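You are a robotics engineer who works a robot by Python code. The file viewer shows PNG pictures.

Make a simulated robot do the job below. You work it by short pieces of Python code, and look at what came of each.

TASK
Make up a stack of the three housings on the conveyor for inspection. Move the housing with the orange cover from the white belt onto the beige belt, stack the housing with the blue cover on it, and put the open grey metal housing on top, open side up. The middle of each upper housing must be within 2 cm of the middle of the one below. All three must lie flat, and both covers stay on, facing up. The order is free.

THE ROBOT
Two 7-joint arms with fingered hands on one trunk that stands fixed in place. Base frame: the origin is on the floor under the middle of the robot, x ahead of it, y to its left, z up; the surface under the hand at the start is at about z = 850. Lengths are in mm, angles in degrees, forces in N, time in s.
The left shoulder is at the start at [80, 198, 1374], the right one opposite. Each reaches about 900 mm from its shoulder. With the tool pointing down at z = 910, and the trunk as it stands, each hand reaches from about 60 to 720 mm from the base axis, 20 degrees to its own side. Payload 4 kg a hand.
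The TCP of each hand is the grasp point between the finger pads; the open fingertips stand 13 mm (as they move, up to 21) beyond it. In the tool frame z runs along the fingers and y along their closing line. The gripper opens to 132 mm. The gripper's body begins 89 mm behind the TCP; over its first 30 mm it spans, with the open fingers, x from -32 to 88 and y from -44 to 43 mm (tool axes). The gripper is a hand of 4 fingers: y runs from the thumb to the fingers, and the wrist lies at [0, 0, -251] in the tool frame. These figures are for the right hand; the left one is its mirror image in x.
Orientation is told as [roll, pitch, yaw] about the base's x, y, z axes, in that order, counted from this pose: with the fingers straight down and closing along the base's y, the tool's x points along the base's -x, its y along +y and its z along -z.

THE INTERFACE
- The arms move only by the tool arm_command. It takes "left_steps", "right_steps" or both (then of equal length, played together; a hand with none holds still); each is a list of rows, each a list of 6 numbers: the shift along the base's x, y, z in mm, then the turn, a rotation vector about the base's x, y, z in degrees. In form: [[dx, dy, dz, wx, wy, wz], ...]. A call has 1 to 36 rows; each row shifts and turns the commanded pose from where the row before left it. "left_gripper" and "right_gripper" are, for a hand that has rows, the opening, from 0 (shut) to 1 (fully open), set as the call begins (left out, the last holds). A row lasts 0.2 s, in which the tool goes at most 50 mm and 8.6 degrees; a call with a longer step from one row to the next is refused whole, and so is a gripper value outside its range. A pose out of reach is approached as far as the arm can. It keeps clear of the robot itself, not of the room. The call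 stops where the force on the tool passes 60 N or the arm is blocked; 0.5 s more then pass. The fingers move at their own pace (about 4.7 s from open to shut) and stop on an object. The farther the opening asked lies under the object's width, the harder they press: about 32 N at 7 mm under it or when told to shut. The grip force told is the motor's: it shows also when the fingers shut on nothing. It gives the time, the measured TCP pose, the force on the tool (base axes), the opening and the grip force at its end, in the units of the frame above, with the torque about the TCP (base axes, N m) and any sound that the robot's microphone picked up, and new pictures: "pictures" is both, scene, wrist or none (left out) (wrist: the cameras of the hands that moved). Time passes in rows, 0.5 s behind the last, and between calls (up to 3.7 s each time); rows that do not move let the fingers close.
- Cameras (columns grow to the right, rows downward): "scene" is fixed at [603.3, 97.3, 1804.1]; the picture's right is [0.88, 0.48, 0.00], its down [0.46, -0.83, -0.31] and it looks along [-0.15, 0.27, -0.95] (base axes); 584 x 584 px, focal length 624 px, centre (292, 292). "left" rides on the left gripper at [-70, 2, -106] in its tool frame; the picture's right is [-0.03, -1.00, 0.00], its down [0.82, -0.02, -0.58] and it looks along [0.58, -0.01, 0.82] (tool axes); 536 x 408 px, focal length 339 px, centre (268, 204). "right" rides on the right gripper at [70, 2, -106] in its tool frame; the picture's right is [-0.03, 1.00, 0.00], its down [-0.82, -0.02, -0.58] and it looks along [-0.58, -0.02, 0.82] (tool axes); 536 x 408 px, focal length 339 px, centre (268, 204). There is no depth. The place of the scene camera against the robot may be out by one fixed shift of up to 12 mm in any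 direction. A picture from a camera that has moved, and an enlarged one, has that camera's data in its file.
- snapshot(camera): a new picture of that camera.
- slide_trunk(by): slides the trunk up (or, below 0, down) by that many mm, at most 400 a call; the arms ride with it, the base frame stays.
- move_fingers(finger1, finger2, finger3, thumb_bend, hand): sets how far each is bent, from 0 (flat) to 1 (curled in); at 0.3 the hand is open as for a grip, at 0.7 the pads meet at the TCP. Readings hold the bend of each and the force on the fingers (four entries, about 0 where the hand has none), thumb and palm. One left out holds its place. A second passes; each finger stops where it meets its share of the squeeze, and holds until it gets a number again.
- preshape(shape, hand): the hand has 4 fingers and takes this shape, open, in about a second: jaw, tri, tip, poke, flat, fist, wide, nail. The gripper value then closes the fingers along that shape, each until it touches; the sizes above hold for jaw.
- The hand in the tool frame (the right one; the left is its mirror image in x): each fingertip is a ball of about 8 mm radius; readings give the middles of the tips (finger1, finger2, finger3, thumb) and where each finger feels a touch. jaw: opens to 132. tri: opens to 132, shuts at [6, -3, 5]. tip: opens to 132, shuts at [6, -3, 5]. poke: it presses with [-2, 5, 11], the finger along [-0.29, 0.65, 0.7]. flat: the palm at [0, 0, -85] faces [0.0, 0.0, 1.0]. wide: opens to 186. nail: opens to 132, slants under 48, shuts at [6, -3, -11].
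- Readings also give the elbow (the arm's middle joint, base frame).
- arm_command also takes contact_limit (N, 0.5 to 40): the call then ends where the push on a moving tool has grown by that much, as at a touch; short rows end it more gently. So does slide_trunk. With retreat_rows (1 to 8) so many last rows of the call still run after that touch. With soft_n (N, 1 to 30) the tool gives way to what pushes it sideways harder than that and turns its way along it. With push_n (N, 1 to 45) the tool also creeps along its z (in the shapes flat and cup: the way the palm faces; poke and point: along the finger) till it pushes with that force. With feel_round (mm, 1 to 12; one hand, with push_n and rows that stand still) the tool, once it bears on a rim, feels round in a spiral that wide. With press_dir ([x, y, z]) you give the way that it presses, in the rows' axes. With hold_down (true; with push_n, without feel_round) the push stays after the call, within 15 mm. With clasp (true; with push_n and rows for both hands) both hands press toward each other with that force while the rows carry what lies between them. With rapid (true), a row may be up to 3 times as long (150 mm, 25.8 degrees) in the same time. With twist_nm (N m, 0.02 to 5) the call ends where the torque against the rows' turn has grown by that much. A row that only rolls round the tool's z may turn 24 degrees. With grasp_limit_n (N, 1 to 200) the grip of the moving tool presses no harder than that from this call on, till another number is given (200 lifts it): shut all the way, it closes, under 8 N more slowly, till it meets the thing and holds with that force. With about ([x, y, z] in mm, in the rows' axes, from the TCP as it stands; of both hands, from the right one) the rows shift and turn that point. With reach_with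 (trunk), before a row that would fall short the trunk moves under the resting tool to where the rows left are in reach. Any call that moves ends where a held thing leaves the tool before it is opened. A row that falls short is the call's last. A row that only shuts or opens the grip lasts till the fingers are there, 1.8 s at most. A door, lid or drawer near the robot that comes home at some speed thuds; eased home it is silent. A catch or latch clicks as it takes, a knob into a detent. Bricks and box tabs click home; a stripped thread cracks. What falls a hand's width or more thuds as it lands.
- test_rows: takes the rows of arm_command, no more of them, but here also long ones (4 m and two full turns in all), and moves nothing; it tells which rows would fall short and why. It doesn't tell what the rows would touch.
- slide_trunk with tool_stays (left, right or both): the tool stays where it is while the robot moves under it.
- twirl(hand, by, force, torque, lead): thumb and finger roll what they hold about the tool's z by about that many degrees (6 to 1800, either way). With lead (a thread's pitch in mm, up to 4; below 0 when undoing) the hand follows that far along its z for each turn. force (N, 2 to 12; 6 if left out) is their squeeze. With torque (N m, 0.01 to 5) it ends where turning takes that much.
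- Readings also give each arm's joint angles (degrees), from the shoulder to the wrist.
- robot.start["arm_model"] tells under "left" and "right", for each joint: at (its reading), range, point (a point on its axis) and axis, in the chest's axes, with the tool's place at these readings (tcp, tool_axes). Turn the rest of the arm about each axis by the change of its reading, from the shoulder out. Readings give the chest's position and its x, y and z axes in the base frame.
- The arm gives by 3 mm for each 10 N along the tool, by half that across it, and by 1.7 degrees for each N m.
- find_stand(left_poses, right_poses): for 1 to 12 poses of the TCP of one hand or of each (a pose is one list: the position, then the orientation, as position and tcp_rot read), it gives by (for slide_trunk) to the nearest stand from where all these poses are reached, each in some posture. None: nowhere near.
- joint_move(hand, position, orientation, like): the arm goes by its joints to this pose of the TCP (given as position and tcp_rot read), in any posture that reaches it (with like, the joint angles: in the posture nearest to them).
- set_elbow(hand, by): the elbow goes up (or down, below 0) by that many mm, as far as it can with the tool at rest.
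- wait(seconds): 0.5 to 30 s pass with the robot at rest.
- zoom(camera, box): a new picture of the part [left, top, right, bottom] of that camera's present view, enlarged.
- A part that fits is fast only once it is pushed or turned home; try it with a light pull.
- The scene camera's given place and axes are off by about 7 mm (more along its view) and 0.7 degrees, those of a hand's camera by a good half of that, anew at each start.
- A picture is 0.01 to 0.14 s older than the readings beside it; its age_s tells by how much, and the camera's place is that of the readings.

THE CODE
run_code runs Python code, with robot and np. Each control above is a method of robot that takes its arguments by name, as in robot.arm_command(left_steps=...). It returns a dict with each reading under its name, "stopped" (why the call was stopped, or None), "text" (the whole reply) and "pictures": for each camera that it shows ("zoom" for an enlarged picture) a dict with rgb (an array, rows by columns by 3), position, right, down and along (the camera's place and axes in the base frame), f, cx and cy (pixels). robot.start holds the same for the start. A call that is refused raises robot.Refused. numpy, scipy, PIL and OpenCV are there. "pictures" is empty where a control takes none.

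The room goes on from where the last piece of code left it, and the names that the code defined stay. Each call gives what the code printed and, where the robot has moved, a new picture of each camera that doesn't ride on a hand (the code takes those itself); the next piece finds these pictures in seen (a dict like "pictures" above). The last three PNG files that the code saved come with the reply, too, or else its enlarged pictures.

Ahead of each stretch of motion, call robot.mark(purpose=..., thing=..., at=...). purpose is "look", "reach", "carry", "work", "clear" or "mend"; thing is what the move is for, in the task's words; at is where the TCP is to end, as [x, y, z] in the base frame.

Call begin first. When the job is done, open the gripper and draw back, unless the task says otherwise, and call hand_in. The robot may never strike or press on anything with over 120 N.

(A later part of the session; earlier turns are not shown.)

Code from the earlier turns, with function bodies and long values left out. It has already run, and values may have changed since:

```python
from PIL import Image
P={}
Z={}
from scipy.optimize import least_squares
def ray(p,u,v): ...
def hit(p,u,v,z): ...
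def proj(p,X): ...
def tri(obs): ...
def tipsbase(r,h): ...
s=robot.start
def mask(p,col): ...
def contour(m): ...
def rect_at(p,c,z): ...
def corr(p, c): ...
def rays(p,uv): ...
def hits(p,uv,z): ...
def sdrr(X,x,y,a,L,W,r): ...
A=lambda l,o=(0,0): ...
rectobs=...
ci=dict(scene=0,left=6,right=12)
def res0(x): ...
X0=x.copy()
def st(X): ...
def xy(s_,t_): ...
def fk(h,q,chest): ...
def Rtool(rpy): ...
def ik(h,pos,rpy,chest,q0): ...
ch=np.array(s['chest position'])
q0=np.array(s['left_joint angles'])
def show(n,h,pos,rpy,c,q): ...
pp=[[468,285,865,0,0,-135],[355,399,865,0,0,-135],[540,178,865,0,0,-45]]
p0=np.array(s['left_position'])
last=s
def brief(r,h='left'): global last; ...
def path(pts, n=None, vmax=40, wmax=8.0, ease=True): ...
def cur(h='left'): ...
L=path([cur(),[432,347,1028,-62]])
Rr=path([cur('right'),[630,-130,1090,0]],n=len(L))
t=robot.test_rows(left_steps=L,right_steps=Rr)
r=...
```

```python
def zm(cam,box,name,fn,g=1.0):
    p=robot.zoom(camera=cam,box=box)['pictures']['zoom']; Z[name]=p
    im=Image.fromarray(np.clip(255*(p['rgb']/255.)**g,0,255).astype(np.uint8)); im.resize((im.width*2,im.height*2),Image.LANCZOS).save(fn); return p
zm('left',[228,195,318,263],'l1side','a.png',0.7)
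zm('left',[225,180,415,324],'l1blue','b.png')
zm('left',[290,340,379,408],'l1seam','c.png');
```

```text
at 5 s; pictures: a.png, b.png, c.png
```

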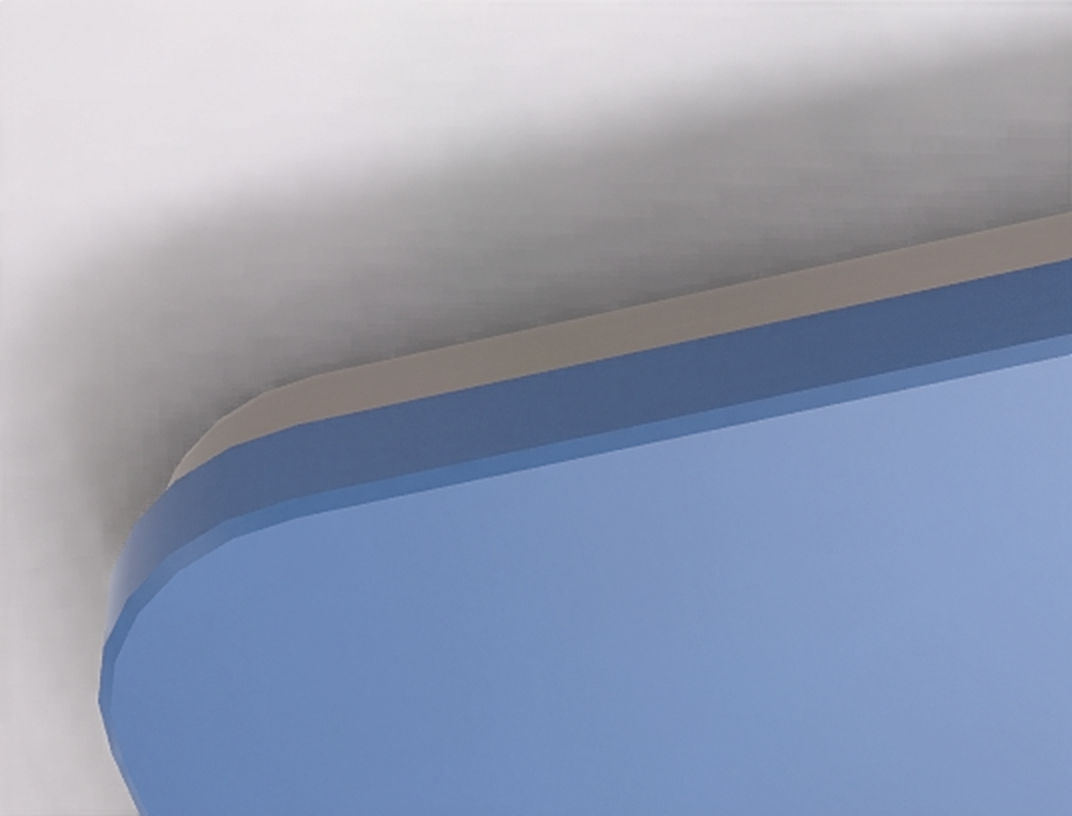

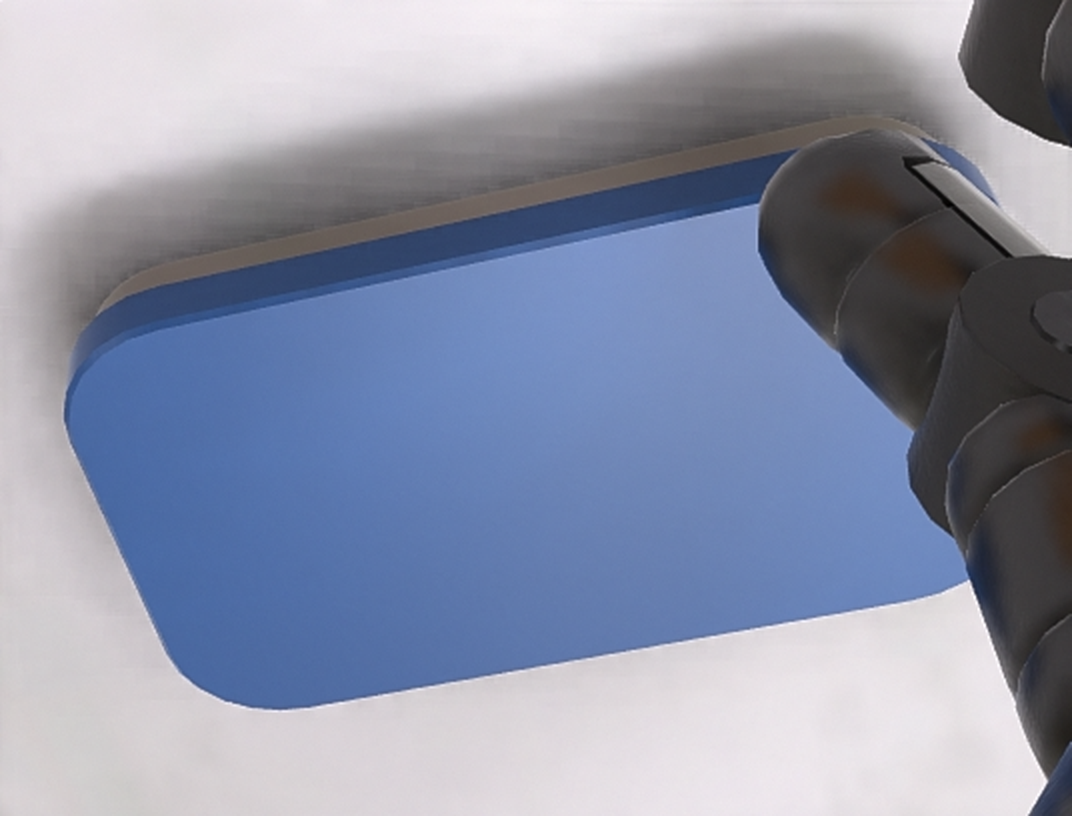

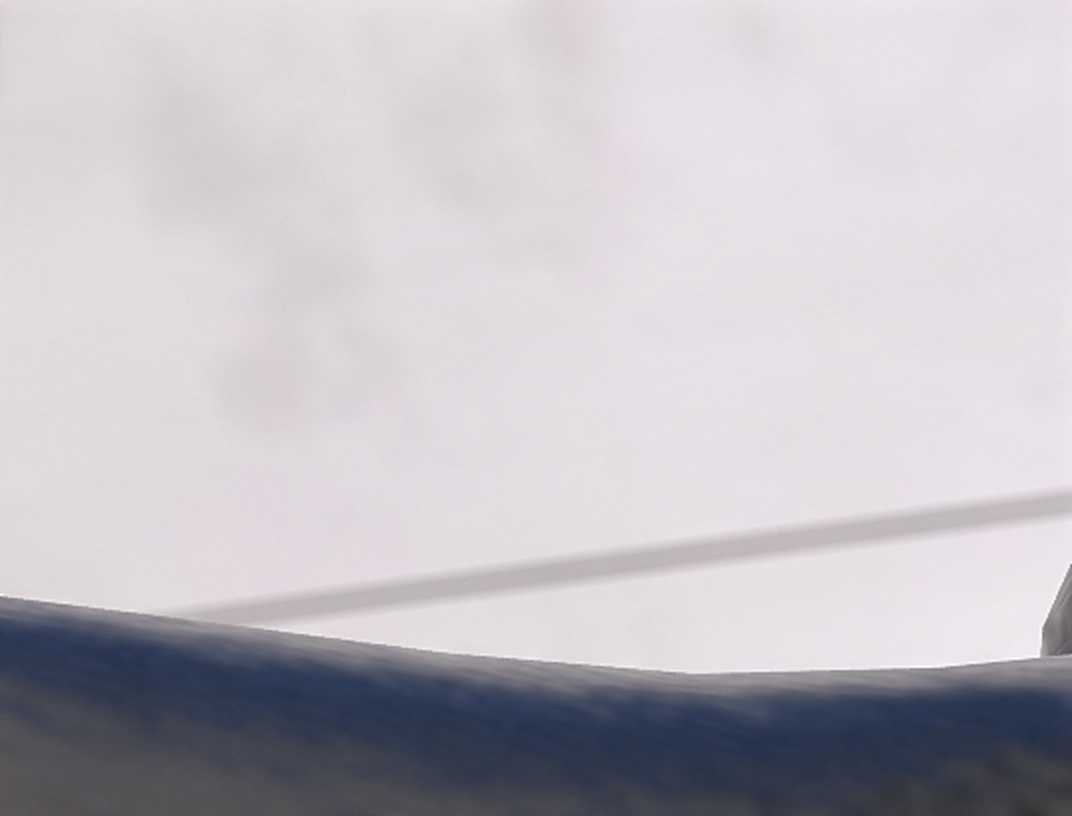

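```python
Z['l1']=P['l1']
rectobs+=[('left','l1blue',0,A([(64,410),(78,362),(125,334),(400,272),(755,196),(965,581),(920,597),(600,655),(300,708),(225,701),(175,660),(120,540)])/2),
('left','l1',1,A([(241,0),(270,65),(300,128),(330,163),(370,176),(500,139),(620,105),(730,72),(770,40),(783,2)])/2)]
seamobs=[('scene','sseam',A([(420,546),(530,516),(1050,380)])/2),('left','lseam',A([(64,179),(320,346),(580,515)])/2),('left','l1seam',A([(250,614),(650,560),(1060,503)])/2)]
def res1(x):
    out=list(res0(x[:37])); th=np.radians(x[30])
    for cam,n,uv in seamobs:
        X=hits(corr(Z[n],x[ci[cam]:ci[cam]+6]),uv,x[38]); out+=list((X[:,:2]@[-np.sin(th),np.cos(th)]-x[37])/0.8)
    out.append((x[22]-x[26])/0.3)
    return np.array(out)
sol=least_squares(res1,np.r_[X0[:37],221,850],loss='soft_l1'); x=sol.x; X1=x.copy()
sd=np.sqrt(np.diag(np.linalg.inv(sol.jac.T@sol.jac)))
for a,b,n in [(0,6,'scene'),(6,12,'left'),(12,18,'right'),(18,19,'rt'),(19,23,'blue'),(23,27,'orange'),(27,30,'LWr'),(30,37,'lines'),(37,39,'seam')]: print(n,x[a:b],sd[a:b])
print(np.abs(res1(x)).max())
cS,cL=x[0:6],x[6:12]
o=x[19:23]
for n,uv in dict(top=(700,432),chamf=(700,412),skirt=(700,337),foot=(700,290)).items():
    print(n,[(d,float(sdrr(hits(corr(Z['l1side'],cL),A([uv])/2,o[3]-d),*o[:3],*x[27:30])[0].round(2))) for d in (-2,0,4,6,8,10,12,14)])
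```

```text
scene [ -0.6  -12.11  -0.2    0.07  -0.77   0.37] [3.61 4.26 3.59 0.25 0.22 0.2 ]
left [ 2.12  0.33 -8.53 -0.12  0.07  0.02] [0.68 0.93 1.29 0.16 0.18 0.15]
right [-1.91 -2.46  4.43  0.59 -0.04  0.56] [0.92 1.32 1.34 0.45 0.28 0.25]
rt [8.7] [0.76]
blue [354.97 399.37  44.91 862.23] [0.41 0.51 0.31 1.65]
orange [467.97 285.5   44.69 861.98] [0.48 0.44 0.34 1.65]
LWr [103.62  66.69  13.98] [0.46 0.33 0.49]
lines [  44.7   700.11  843.84  775.42  848.93 1008.83  847.47] [0.18 1.76 5.71 2.36 5.85 5.3  7.91]
seam [225.1  849.04] [2.46 2.08]
3.963283462489656
top [(-2, 0.87), (0, -0.79), (4, -4.12), (6, -5.78), (8, -7.44), (10, -9.1), (12, -10.76), (14, -12.42)]
chamf [(-2, 2.13), (0, 0.48), (4, -2.81), (6, -4.46), (8, -6.1), (10, -7.75), (12, -9.39), (14, -11.04)]
skirt [(-2, 6.76), (0, 5.17), (4, 2.0), (6, 0.42), (8, -1.17), (10, -2.75), (12, -4.34), (14, -5.92)]
foot [(-2, 9.59), (0, 8.04), (4, 4.95), (6, 3.4), (8, 1.85), (10, 0.3), (12, -1.25), (14, -2.79)]
at 5 s; pictures: none, as the robot has not moved
```

```python
def go(L,**k):
    t=robot.test_rows(left_steps=L)
    if 'every row is in reach' not in t['text']:
        print('NOT RUN',t['text']); return None
    r=robot.arm_command(left_steps=L,**k); brief(r); return r
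def snap(name,fn='a.png'):
    p=robot.snapshot(camera='left')['pictures']['left']; Z[name]=p
    Image.fromarray(p['rgb']).resize((1072,816),Image.LANCZOS).save(fn); return p
robot.mark(purpose='reach',thing='housing with the orange cover',at=[468,285.5,865])
go(path([cur(),[466,289,900,-128],[468,285.5,883,-135.2]],wmax=8.3))
snap('l2');
```

```text
stopped: None | t 9.4 chest [3.4, -0.7, 1252.2]
   position [466.9, 285.7, 883.7]
   tcp_rot [-0.1, -0.3, -134.9]
   ft_force [0.7, 0.2, 0.1]
   torque [0.0, -0.01, -0.01]
   grip_width 89.4
   gripper_force 0.1
   finger forces [0.0, 0.1, 0.1, 0.0, 0.0, 0.0]
   fingertips [[-17.9, 53.2, 6.1], [18.8, 53.0, 5.4], [18.3, -52.8, 6.1], [-17.6, -52.8, 6.3]]
   joint angles [12.8, -16.6, 71.2, 63.5, 75.2, -165.0, 17.5]
   ["left joints allow a turn about the tool's z of: [180.0, -170.0]"]
at 9 s; pictures: scene, a.png
```

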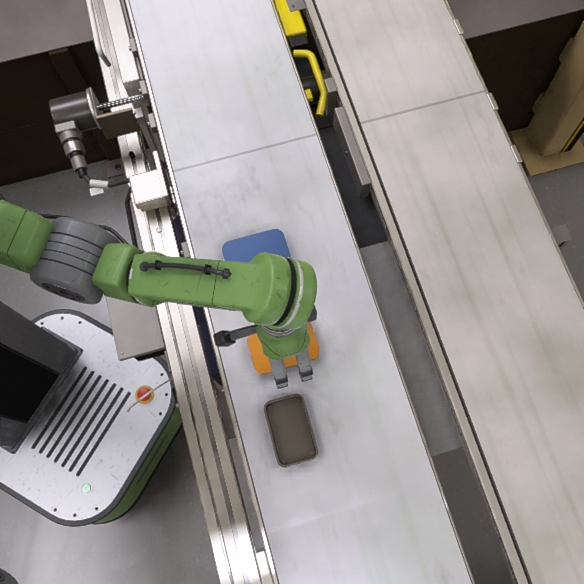

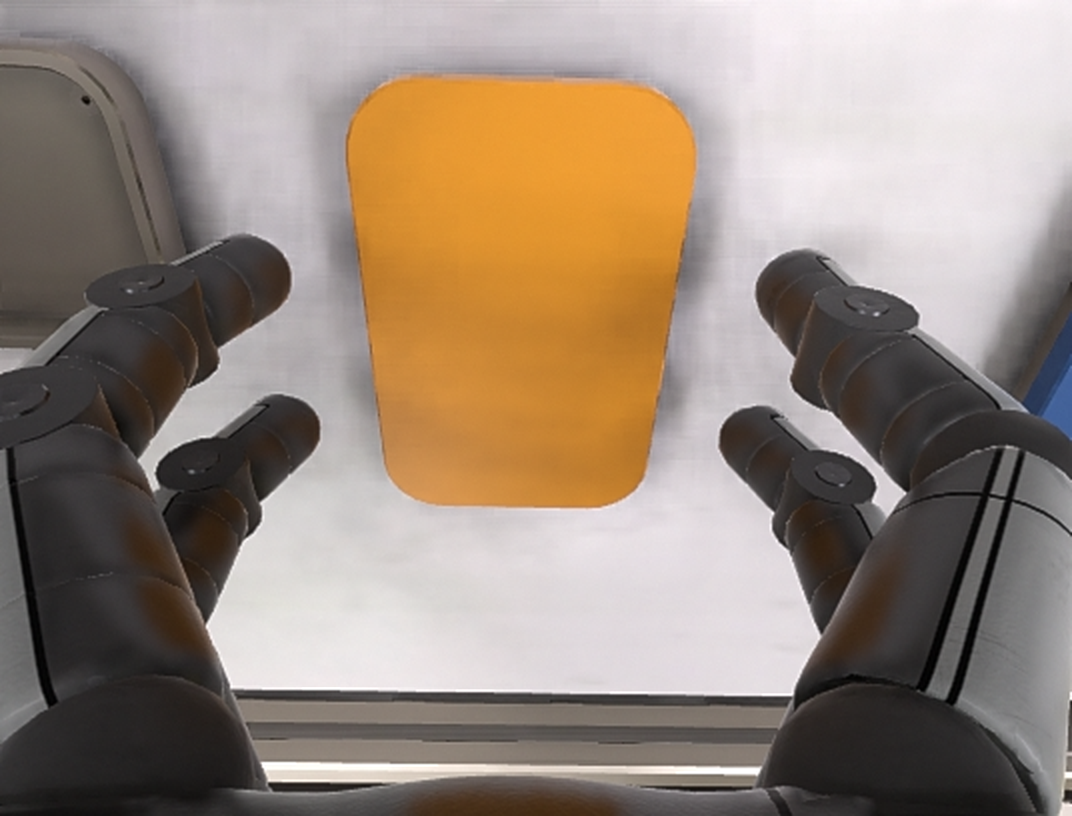

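```python
c=contour(mask(Z['l2'],'orange'))[::25]+.5
rectobs+=[('left','l2',1,A([(347,150),(358,108),(395,80),(520,79),(640,87),(683,112),(696,160),(672,320),(648,470),(632,497),(595,508),(520,507),(435,505),(398,490),(385,460),(366,310)])/2)]
sol=least_squares(res1,X1,loss='soft_l1'); x=sol.x; X1=x.copy()
sd=np.sqrt(np.diag(np.linalg.inv(sol.jac.T@sol.jac)))
for a,b,n in [(0,6,'scene'),(6,12,'left'),(18,19,'rt'),(19,23,'blue'),(23,27,'orange'),(27,30,'LWr'),(30,37,'lines'),(37,39,'seam')]: print(n,x[a:b],sd[a:b])
cS,cL=x[0:6],x[6:12]
zm('left',[0,10,150,124],'l2grey','a.png',0.8)
zm('left',[200,335,296,408],'l2edge','b.png');
```

```text
scene [  0.9  -12.74   0.36   0.04  -0.89   0.44] [3.49 4.07 3.35 0.24 0.21 0.19]
left [ 2.64  0.47 -8.19 -0.16  0.02  0.05] [0.49 0.89 1.19 0.14 0.15 0.14]
rt [8.62] [0.73]
blue [354.64 399.14  44.87 862.5 ] [0.33 0.43 0.31 1.57]
orange [467.42 285.31  44.7  862.25] [0.31 0.29 0.29 1.55]
LWr [103.57  66.68  13.87] [0.43 0.3  0.45]
lines [  44.68  699.21  845.22  774.37  850.15 1007.01  848.58] [0.17 1.63 5.62 2.23 5.77 5.11 7.86]
seam [225.25 849.32] [2.25 1.92]
at 9 s; pictures: a.png, b.png
```

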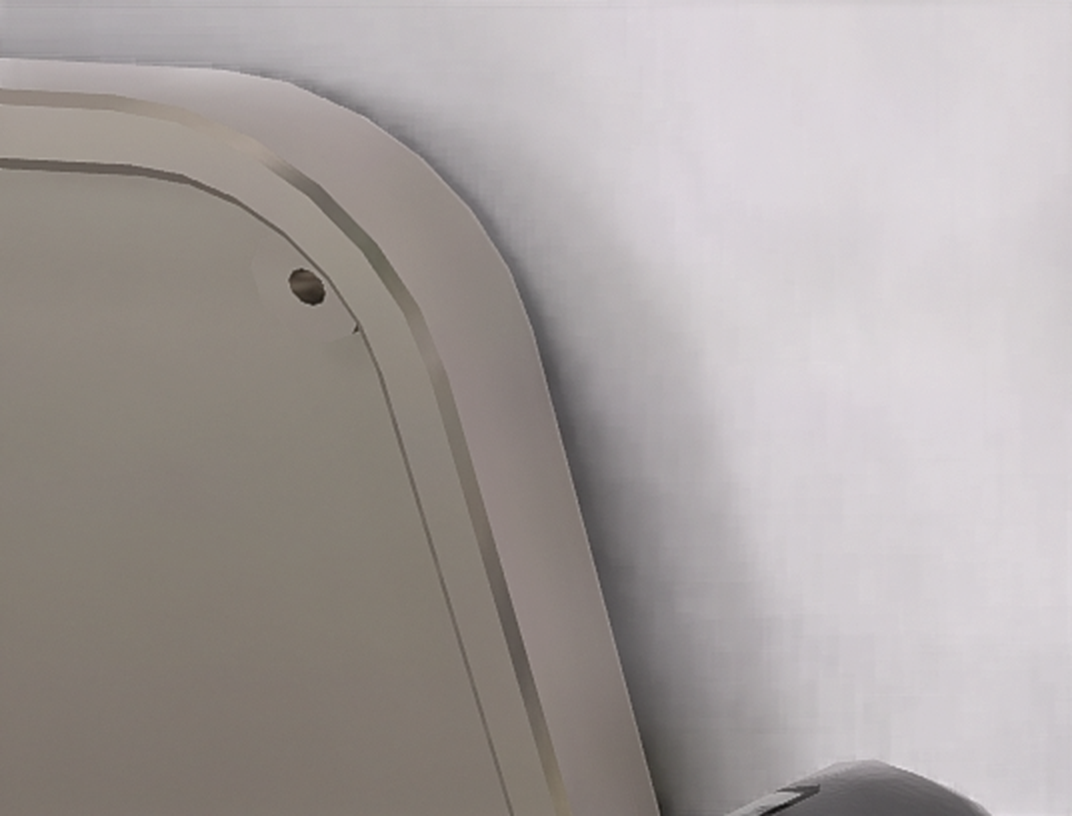

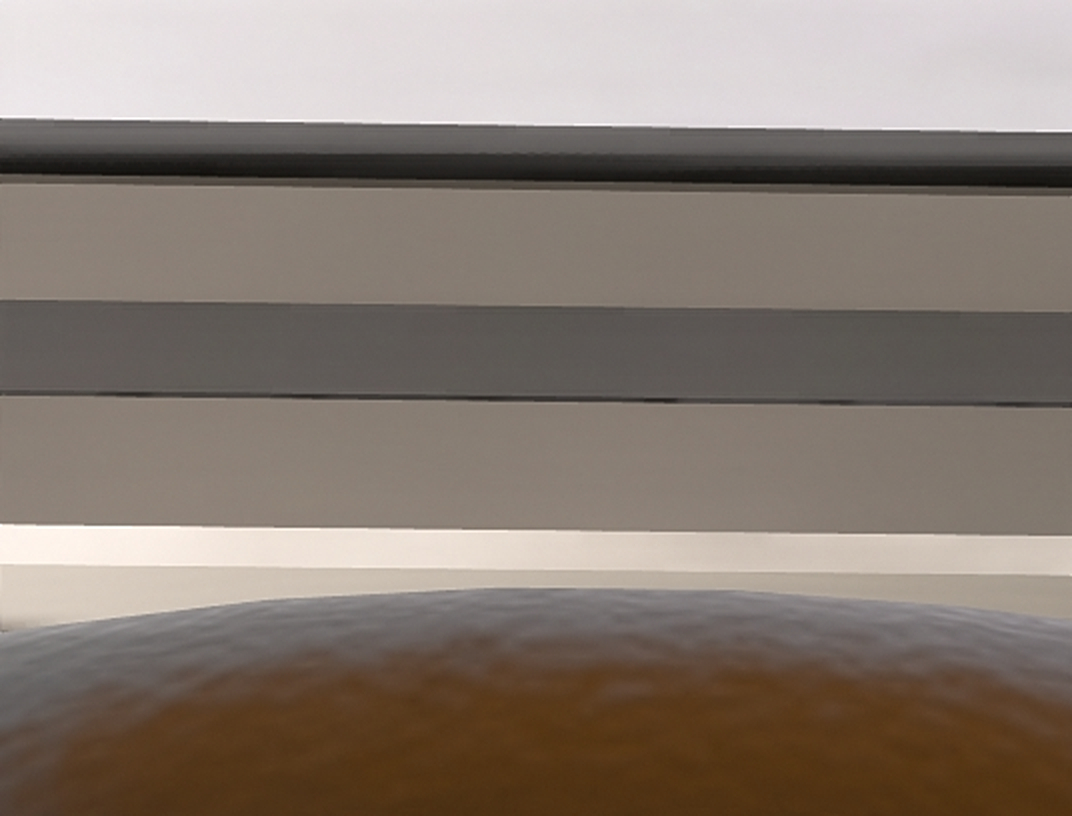

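```python
L=[[0.15,-0.1,-5,0,0,-.1]]*3+[[0,0,-2,0,0,0]]+[[0,0,-.8,0,0,0]]*6
go(L,left_gripper=0.62,contact_limit=2.5)
snap('l3');
```

```text
stopped: stopped in row 8 (left hand): the force on the tool changed by as much as was asked; the commanded pose now lies on the row's line, as far along as the tool got | t 11.4 chest [4.2, -0.0, 1254.2]
   position [468.9, 285.8, 864.9]
   tcp_rot [0.0, 0.1, -135.4]
   ft_force [-0.1, 0.2, 1.2]
   torque [0.0, -0.02, 0.01]
   grip_width 82.6
   gripper_force 0.1
   finger forces [0.0, 0.1, 0.0, 0.0, 0.1, 0.0]
   fingertips [[-18.6, 49.2, 4.7], [18.4, 49.2, 6.3], [17.5, -49.3, 5.8], [-17.8, -49.0, 4.9]]
   joint angles [12.6, -17.6, 69.3, 63.5, 65.1, -154.0, 7.2]
   ["left joints allow a turn about the tool's z of: [180.0, -180.0]", "stopped in row 8 (left hand): the force on the tool changed by as much as was asked; the commanded pose now lies on the row's line, as far along as the tool got"]
at 11 s; pictures: scene, a.png
```

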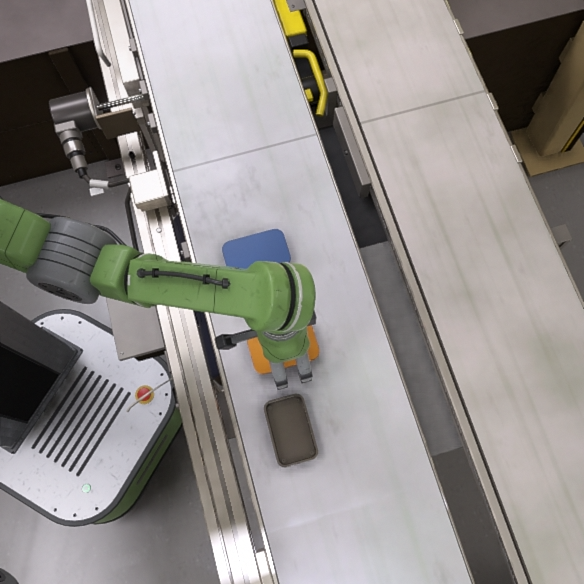

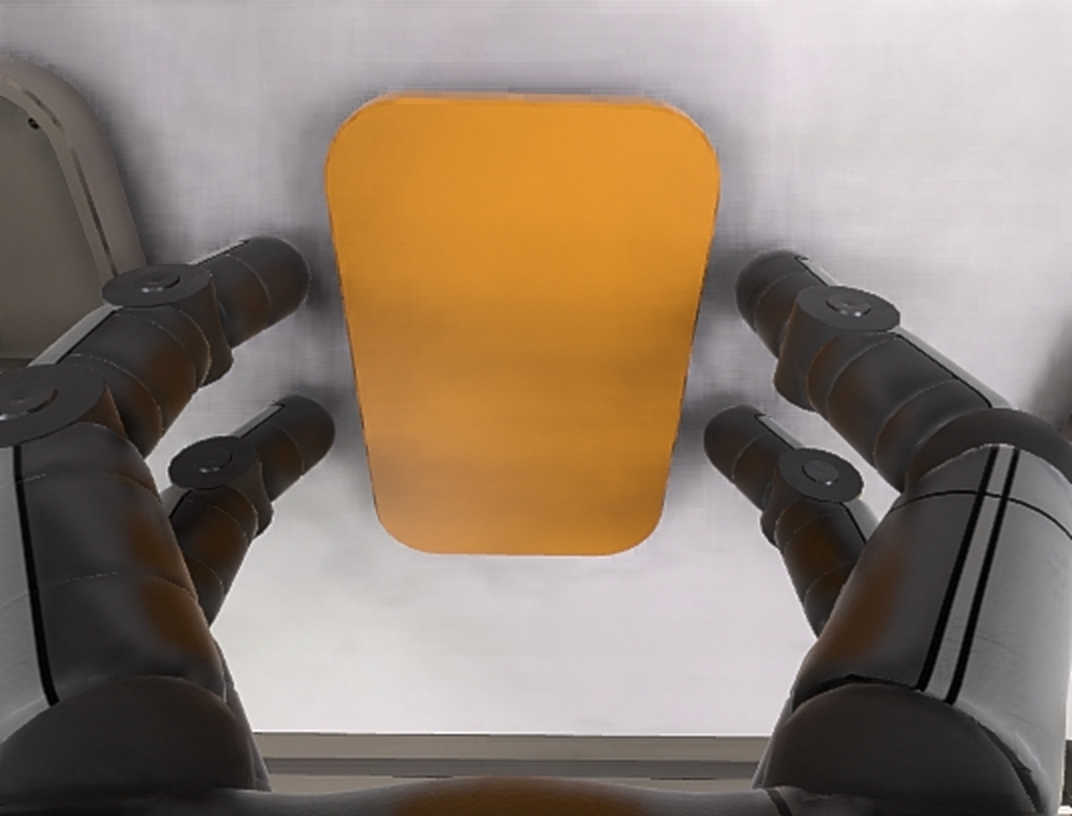

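```python
r=robot.arm_command(left_steps=[[0,0,0.3,0,0,0]]+[[0]*6]*4,left_gripper=0.0,grasp_limit_n=14); brief(r)
snap('l4');
```

```text
stopped: None | t 13.6 chest [4.2, -0.0, 1254.2]
   position [468.9, 285.8, 864.8]
   tcp_rot [-0.1, 0.1, -135.4]
   ft_force [-0.4, 0.1, -0.4]
   torque [-0.03, -0.02, 0.0]
   grip_width 61.2
   gripper_force 14.0
   finger forces [12.5, 12.0, 12.4, 0.1, 12.1, 0.0]
   fingertips [[-18.6, 38.7, 6.0], [17.2, 37.5, 5.2], [18.0, -39.5, 5.4], [-18.3, -38.3, 4.9]]
   joint angles [12.6, -17.5, 69.3, 63.6, 65.1, -154.0, 7.2]
   ['left_mean force: [0.01, -0.12, -0.02]', 'left_touch: [[-18.1, 33.0, 5.1], [17.4, 32.7, 4.6], [17.5, -33.6, 4.6], [-18.3, -34.4, 5.3]]', 'right_mean force: [-0.01, 0.1, -0.06]', "left joints allow a turn about the tool's z of: [180.0, -180.0]"]
at 14 s; pictures: scene, a.png
```

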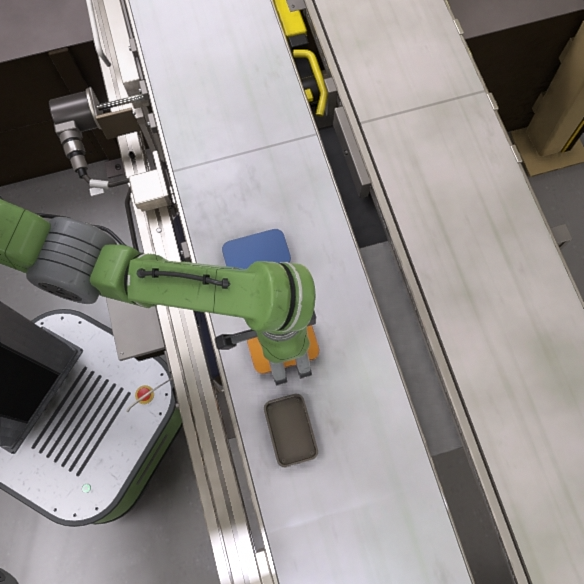

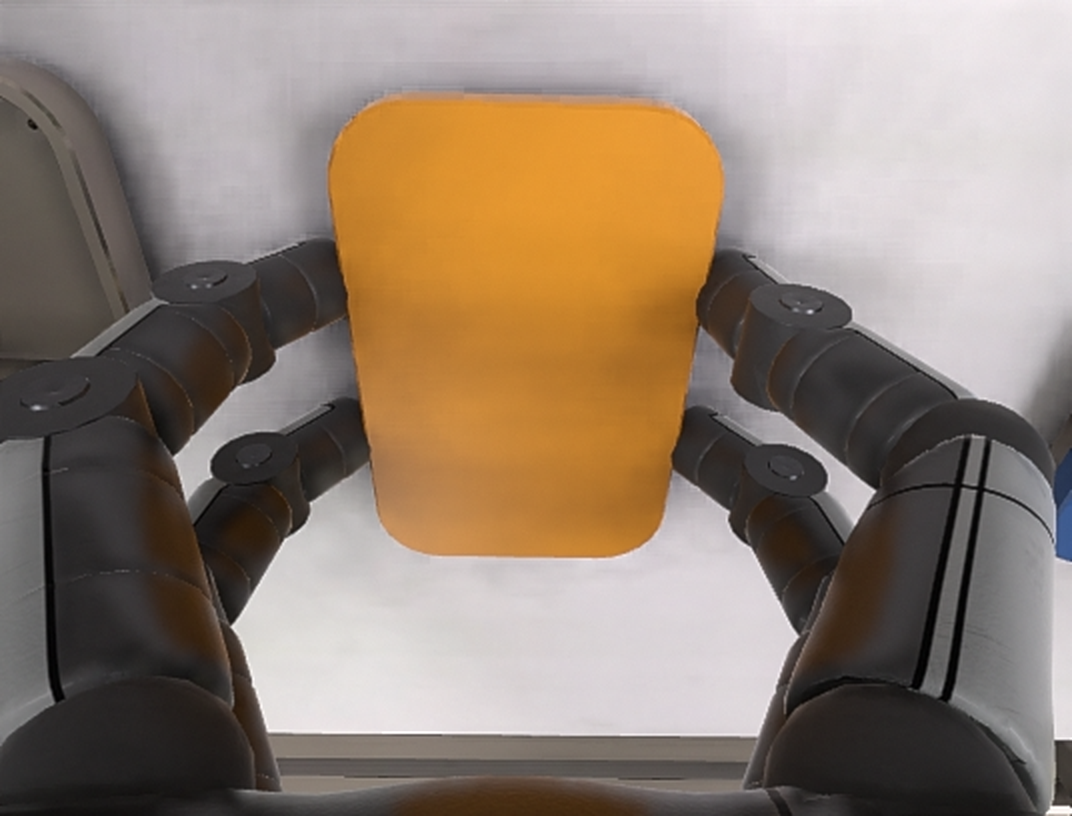

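```python
PL=xy(822,83); print(PL)
robot.mark(purpose='carry',thing='housing with the orange cover',at=[float(PL[0]),float(PL[1]),865])
L=[[0,0,2,0,0,0],[0,0,5,0,0,0],[0.5,2,7,0,0,0],[2,8,7,0,0,0],[3,12,4,0,0,0]]+[[0]*6]*3
go(L); snap('l5'); zm('scene',[233,290,333,390],'s5','b.png');
```

```text
[522.55 639.93]
stopped: None | t 15.3 chest [3.2, 0.4, 1258.4]
   position [473.6, 307.6, 887.5]
   tcp_rot [-0.1, 0.1, -135.4]
   ft_force [0.9, 0.1, -0.9]
   torque [-0.01, 0.02, -0.03]
   grip_width 61.2
   gripper_force 14.2
   finger forces [12.4, 11.8, 12.3, 0.0, 12.0, 0.0]
   fingertips [[-18.6, 38.7, 6.0], [17.2, 37.5, 5.2], [18.0, -39.5, 5.4], [-18.3, -38.3, 4.9]]
   joint angles [15.5, -16.6, 75.3, 57.0, 66.1, -155.1, 5.2]
   ['left_mean force: [-0.07, 0.15, -0.99]', 'left_touch: [[-17.9, 33.2, 4.8], [17.7, 33.2, 4.9], [18.7, -34.3, 4.8], [-18.1, -33.5, 4.9]]', 'right_mean force: [-0.19, -0.15, 0.04]', "left joints allow a turn about the tool's z of: [180.0, -180.0]"]
at 15 s; pictures: scene, a.png, b.png
```

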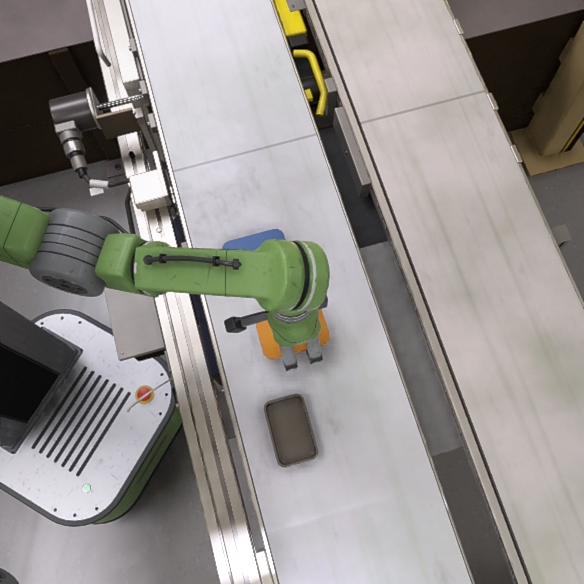

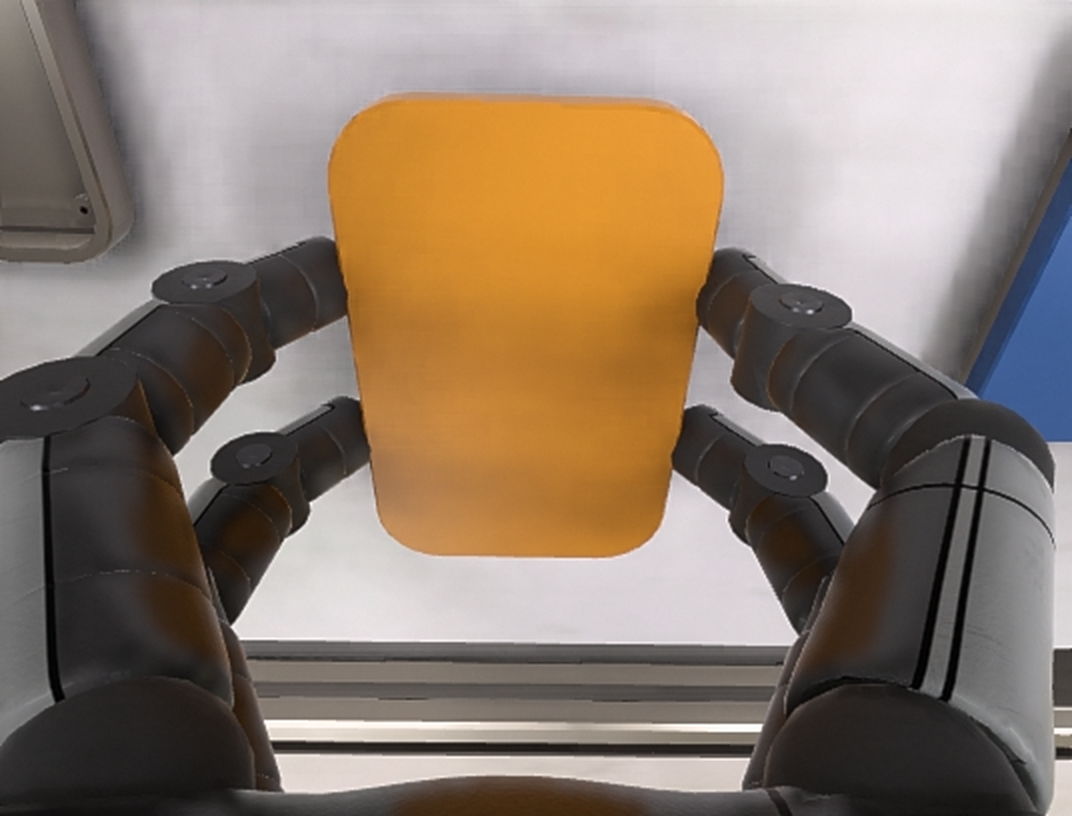

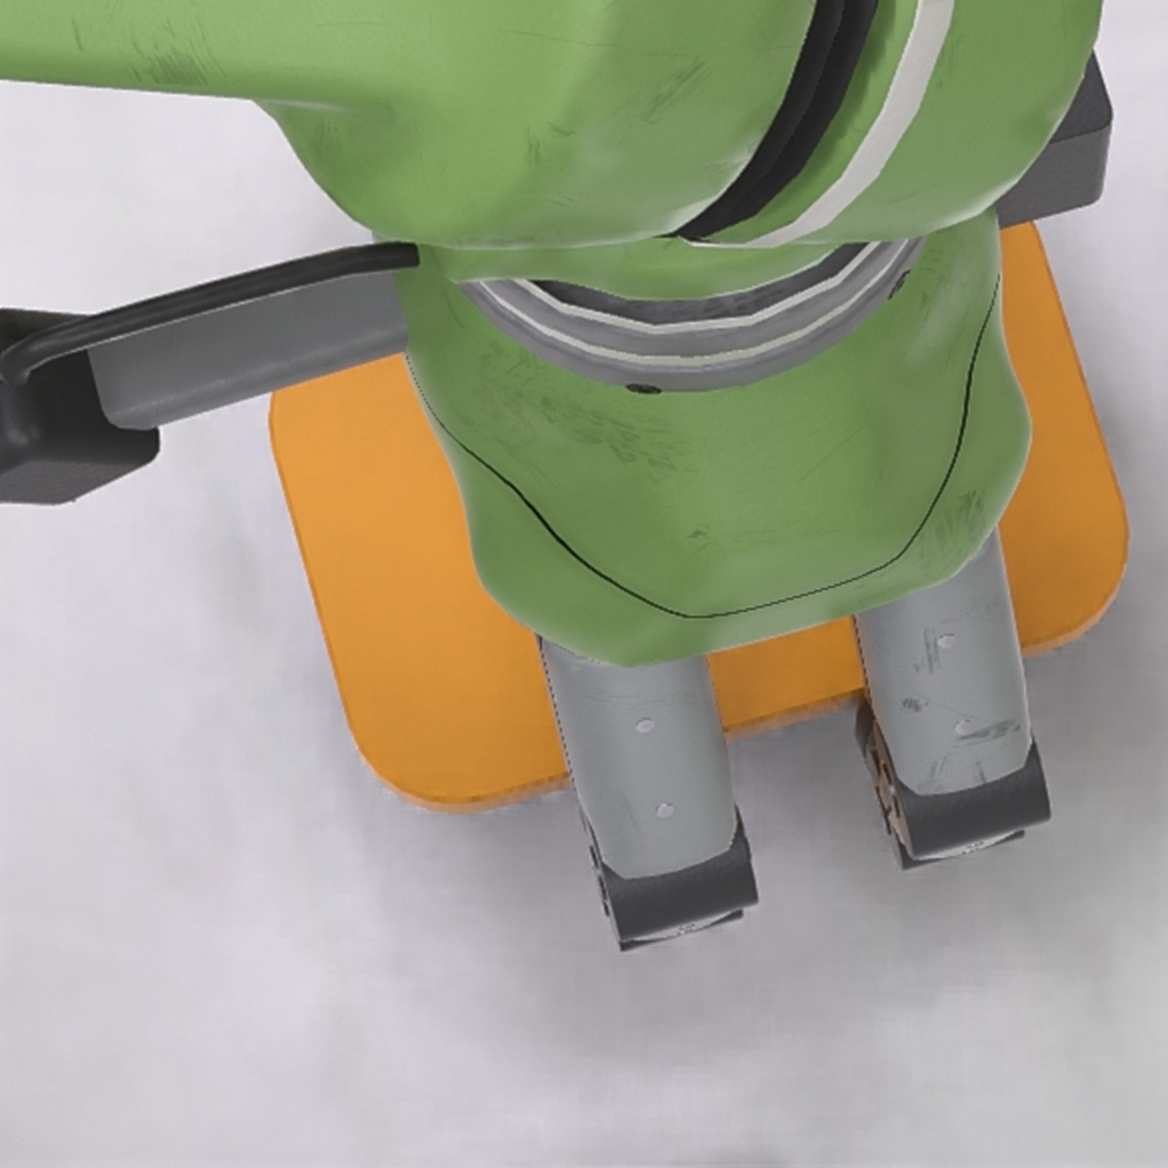

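```python
# height of the beige belt's side rail, from pictures already taken
for z in (835,845,855): print(z, st(hits(corr(Z['sgap'],cS),A([(480,0)])/2,z))[0,0], st(hits(corr(Z['l2edge'],cL),A([(536,529)])/2,z))[0,0])
c0=cur()
L=path([c0,[*xy(620,-90),925,-112],[*xy(780,40),920,-62],[*PL,890,-45.3]],vmax=32,wmax=7.5); print(len(L))
go(L); snap('l6');
```

```text
835 758.0149666707346 771.485418057385
845 755.3589815003351 751.8523008690429
855 752.7029963299357 732.2191836807009
18
stopped: None | t 20.2 chest [4.4, 0.8, 1255.8]
   position [522.1, 639.8, 893.8]
   tcp_rot [0.2, -0.1, -45.0]
   ft_force [-0.2, 0.5, -0.5]
   torque [-0.02, 0.0, -0.03]
   grip_width 61.2
   gripper_force 14.8
   finger forces [12.3, 12.0, 12.3, 0.1, 12.1, 0.0]
   fingertips [[-18.2, 38.0, 5.2], [17.2, 37.5, 5.2], [18.0, -39.5, 5.4], [-18.3, -38.3, 4.9]]
   joint angles [45.1, 57.7, 20.7, 14.6, 37.3, -113.1, 36.9]
   ['left_touch: [[-17.5, 33.0, 5.6], [18.2, 32.6, 5.0], [18.3, -34.0, 5.4], [-17.6, -34.1, 4.7]]', "left joints allow a turn about the tool's z of: [210.0, -140.0]"]
at 20 s; pictures: scene, a.png
```

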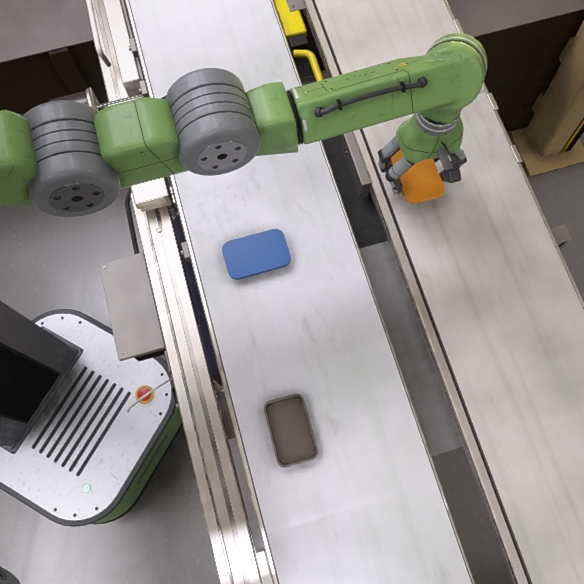

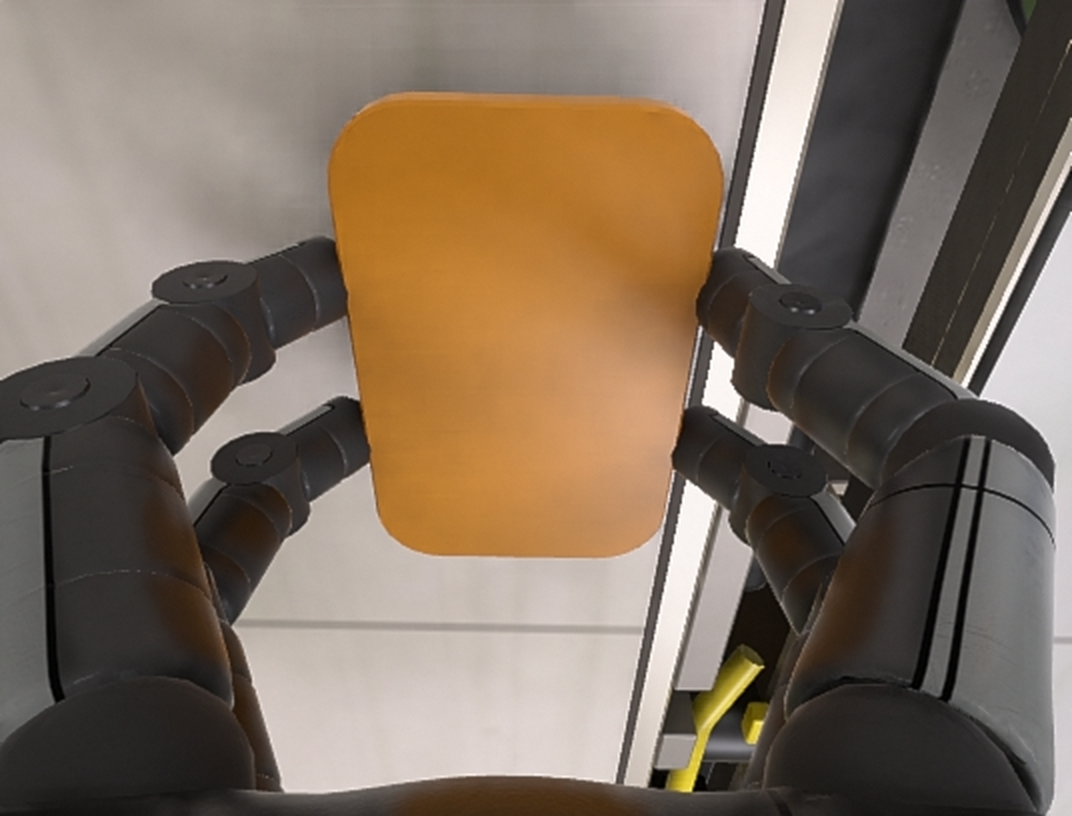

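```python
for z in (840,850,860):
    print(z,'seam',st(hits(corr(Z['beige'],cS),A([(255,259),(400,221)])/2,z)).ravel(),st(hits(corr(Z['l6'],cL),A([(640,631),(400,626)])/2,z)).ravel(),'edge',st(hits(corr(Z['l6'],cL),A([(767,0),(617,780)])/2,z)).ravel())
```

```text
840 seam [780.08 225.7  846.22 225.38] [774.06 233.97 868.25 233.35] edge [771.11  20.54 772.25 351.92]
850 seam [777.18 219.79 842.64 219.48] [776.8  220.46 865.34 219.88] edge [774.02  19.85 775.09 331.33]
860 seam [774.28 213.88 839.06 213.57] [779.54 206.96 862.42 206.41] edge [776.94  19.16 777.94 310.74]
at 20 s; pictures: none, as the robot has not moved
```

```python
L=[[0,0,-5,0,0,0]]*4+[[0,0,-3,0,0,0],[0,0,-2,0,0,0]]+[[0,0,-.9,0,0,0]]*9
go(L,contact_limit=3); snap('l7');
```

```text
stopped: stopped in row 14 (left hand): the force on the tool changed by as much as was asked; the commanded pose now lies on the row's line, as far along as the tool got | t 23.6 chest [4.4, 0.9, 1255.8]
   position [522.8, 639.2, 863.3]
   tcp_rot [0.2, -0.1, -45.0]
   ft_force [0.0, 0.5, -0.6]
   torque [-0.01, -0.02, -0.01]
   grip_width 61.2
   gripper_force 13.8
   finger forces [12.5, 12.1, 12.6, 0.1, 12.0, 0.1]
   fingertips [[-17.9, 39.0, 4.4], [17.2, 37.5, 5.2], [18.0, -39.5, 5.4], [-18.3, -38.3, 4.9]]
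   joint angles [45.2, 59.7, 14.1, 15.4, 34.5, -107.6, 34.1]
   ['left_touch: [[-18.1, 33.5, 4.8], [18.5, 34.4, 4.9], [18.5, -34.2, 5.1], [-17.7, -33.4, 4.9]]', "left joints allow a turn about the tool's z of: [210.0, -140.0]", "stopped in row 14 (left hand): the force on the tool changed by as much as was asked; the commanded pose now lies on the row's line, as far along as the tool got"]
at 24 s; pictures: scene, a.png
```

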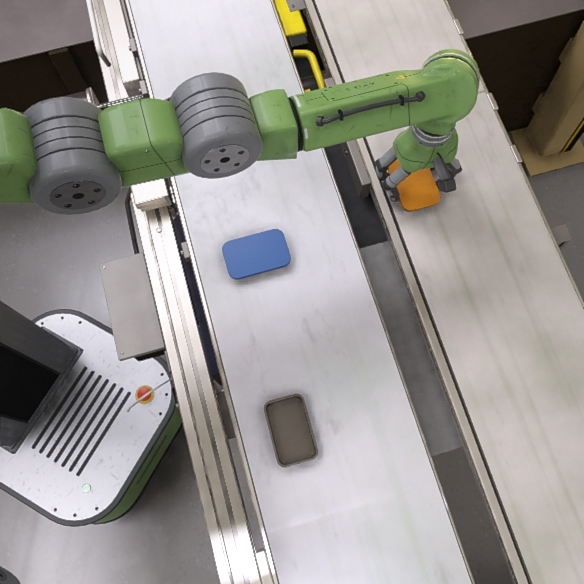

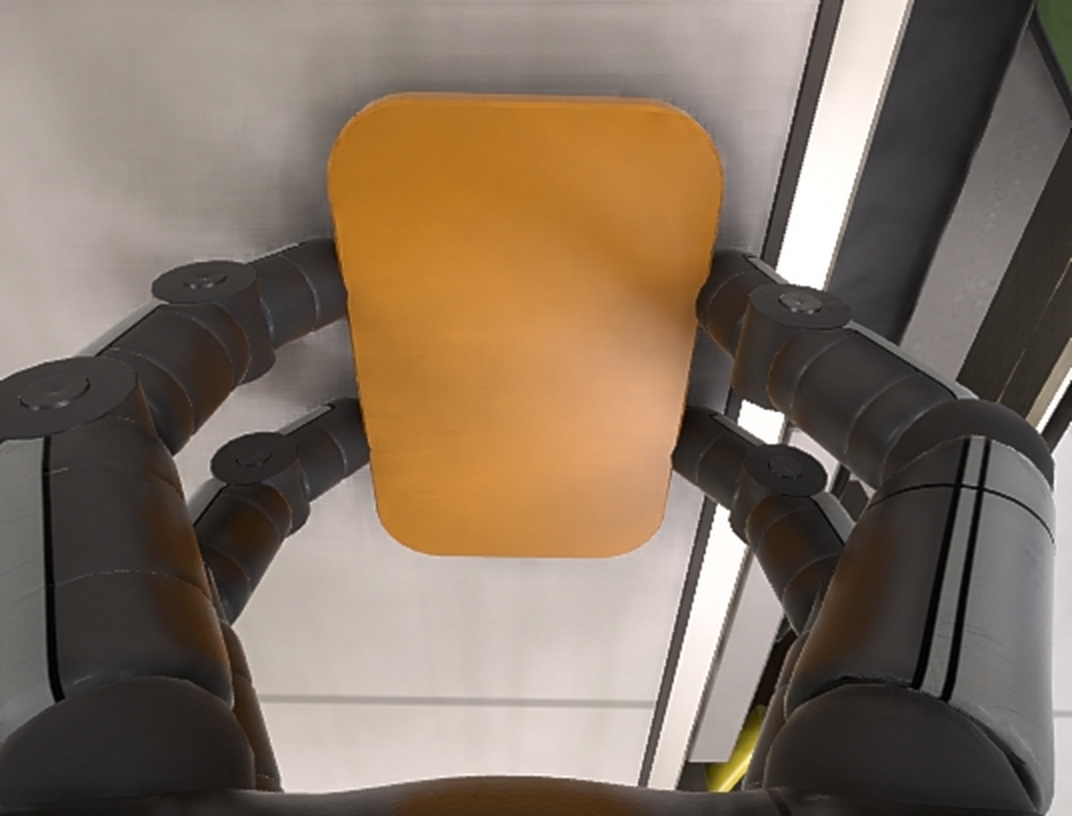

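```python
c0=cur(); up=c0+[0,0,24,0]
Lrel=[[0]*6]*3+[[0,0,2,0,0,0],[0,0,9,0,0,0],[0,0,13,0,0,0]]
Lb=path([up,up+[-30,-40,25,-10],[*xy(600,45),900,-125],[354.6,399.1,884,-135.1]],vmax=36,wmax=8.3)
print(len(Lb)); print(robot.test_rows(left_steps=Lrel+Lb+[[0,0,-19,0,0,0]])['text'])
```

```text
19
every row is in reach
left fingertips at the last pose, as now bent (base frame): [[369.0, 359.0, 860.0], [394.0, 385.0, 860.0], [340.0, 440.0, 860.0], [314.0, 415.0, 860.0]]
at 24 s; pictures: scene
```

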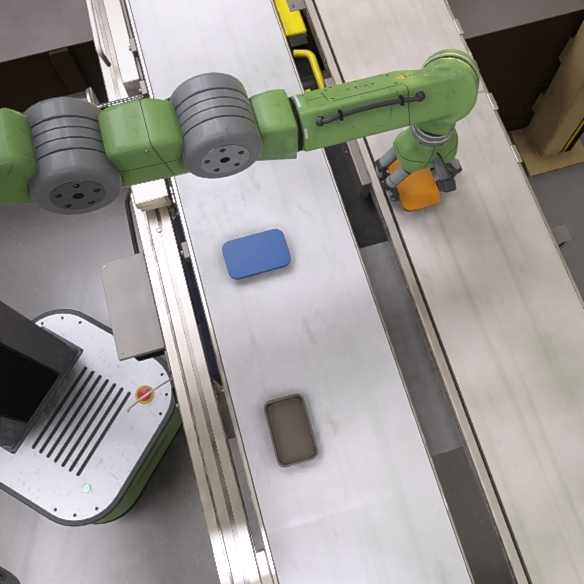

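```python
robot.mark(purpose='clear',thing='housing with the orange cover',at=[float(v) for v in up[:3]])
r=go(Lrel,left_gripper=0.65,pictures='wrist'); Z['l8']=r['pictures']['left']
Image.fromarray(Z['l8']['rgb']).resize((1072,816),Image.LANCZOS).save('b.png')
if r['stopped'] is None and r['left_grip_width']>78:
    robot.mark(purpose='reach',thing='housing with the blue cover',at=[354.6,399.1,865])
    go(Lb); snap('l9')
```

```text
stopped: None | t 26.3 chest [4.2, 0.6, 1255.5]
   position [522.9, 639.4, 887.2]
   tcp_rot [0.2, -0.1, -45.0]
   ft_force [-0.2, -0.6, 0.0]
   torque [0.0, -0.01, 0.03]
   grip_width 86.4
   gripper_force 0.1
   finger forces [0.0, 0.0, 0.0, 0.0, 0.0, 0.1]
   fingertips [[-18.3, 51.2, 5.2], [18.4, 50.4, 5.2], [18.3, -51.5, 4.9], [-18.2, -51.1, 5.5]]
   joint angles [45.1, 58.4, 16.6, 18.3, 37.6, -113.7, 37.2]
   ["left joints allow a turn about the tool's z of: [210.0, -140.0]"]
stopped: None | t 31.2 chest [2.7, -0.3, 1259.8]
   position [353.5, 399.6, 882.8]
   tcp_rot [0.3, -0.2, -135.5]
   ft_force [-0.1, 0.8, 0.2]
   torque [0.0, 0.04, 0.02]
   grip_width 86.4
   gripper_force 0.1
   finger forces [0.0, 0.0, 0.0, 0.0, 0.0, 0.0]
   fingertips [[-18.3, 51.2, 5.2], [18.4, 50.4, 5.2], [18.3, -51.5, 4.9], [-18.2, -51.1, 5.5]]
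   joint angles [36.6, -35.4, 81.9, 69.8, 68.6, -157.5, -13.6]
   ["left joints allow a turn about the tool's z of: [160.0, -20.0]"]
at 31 s; pictures: scene, b.png, a.png
```

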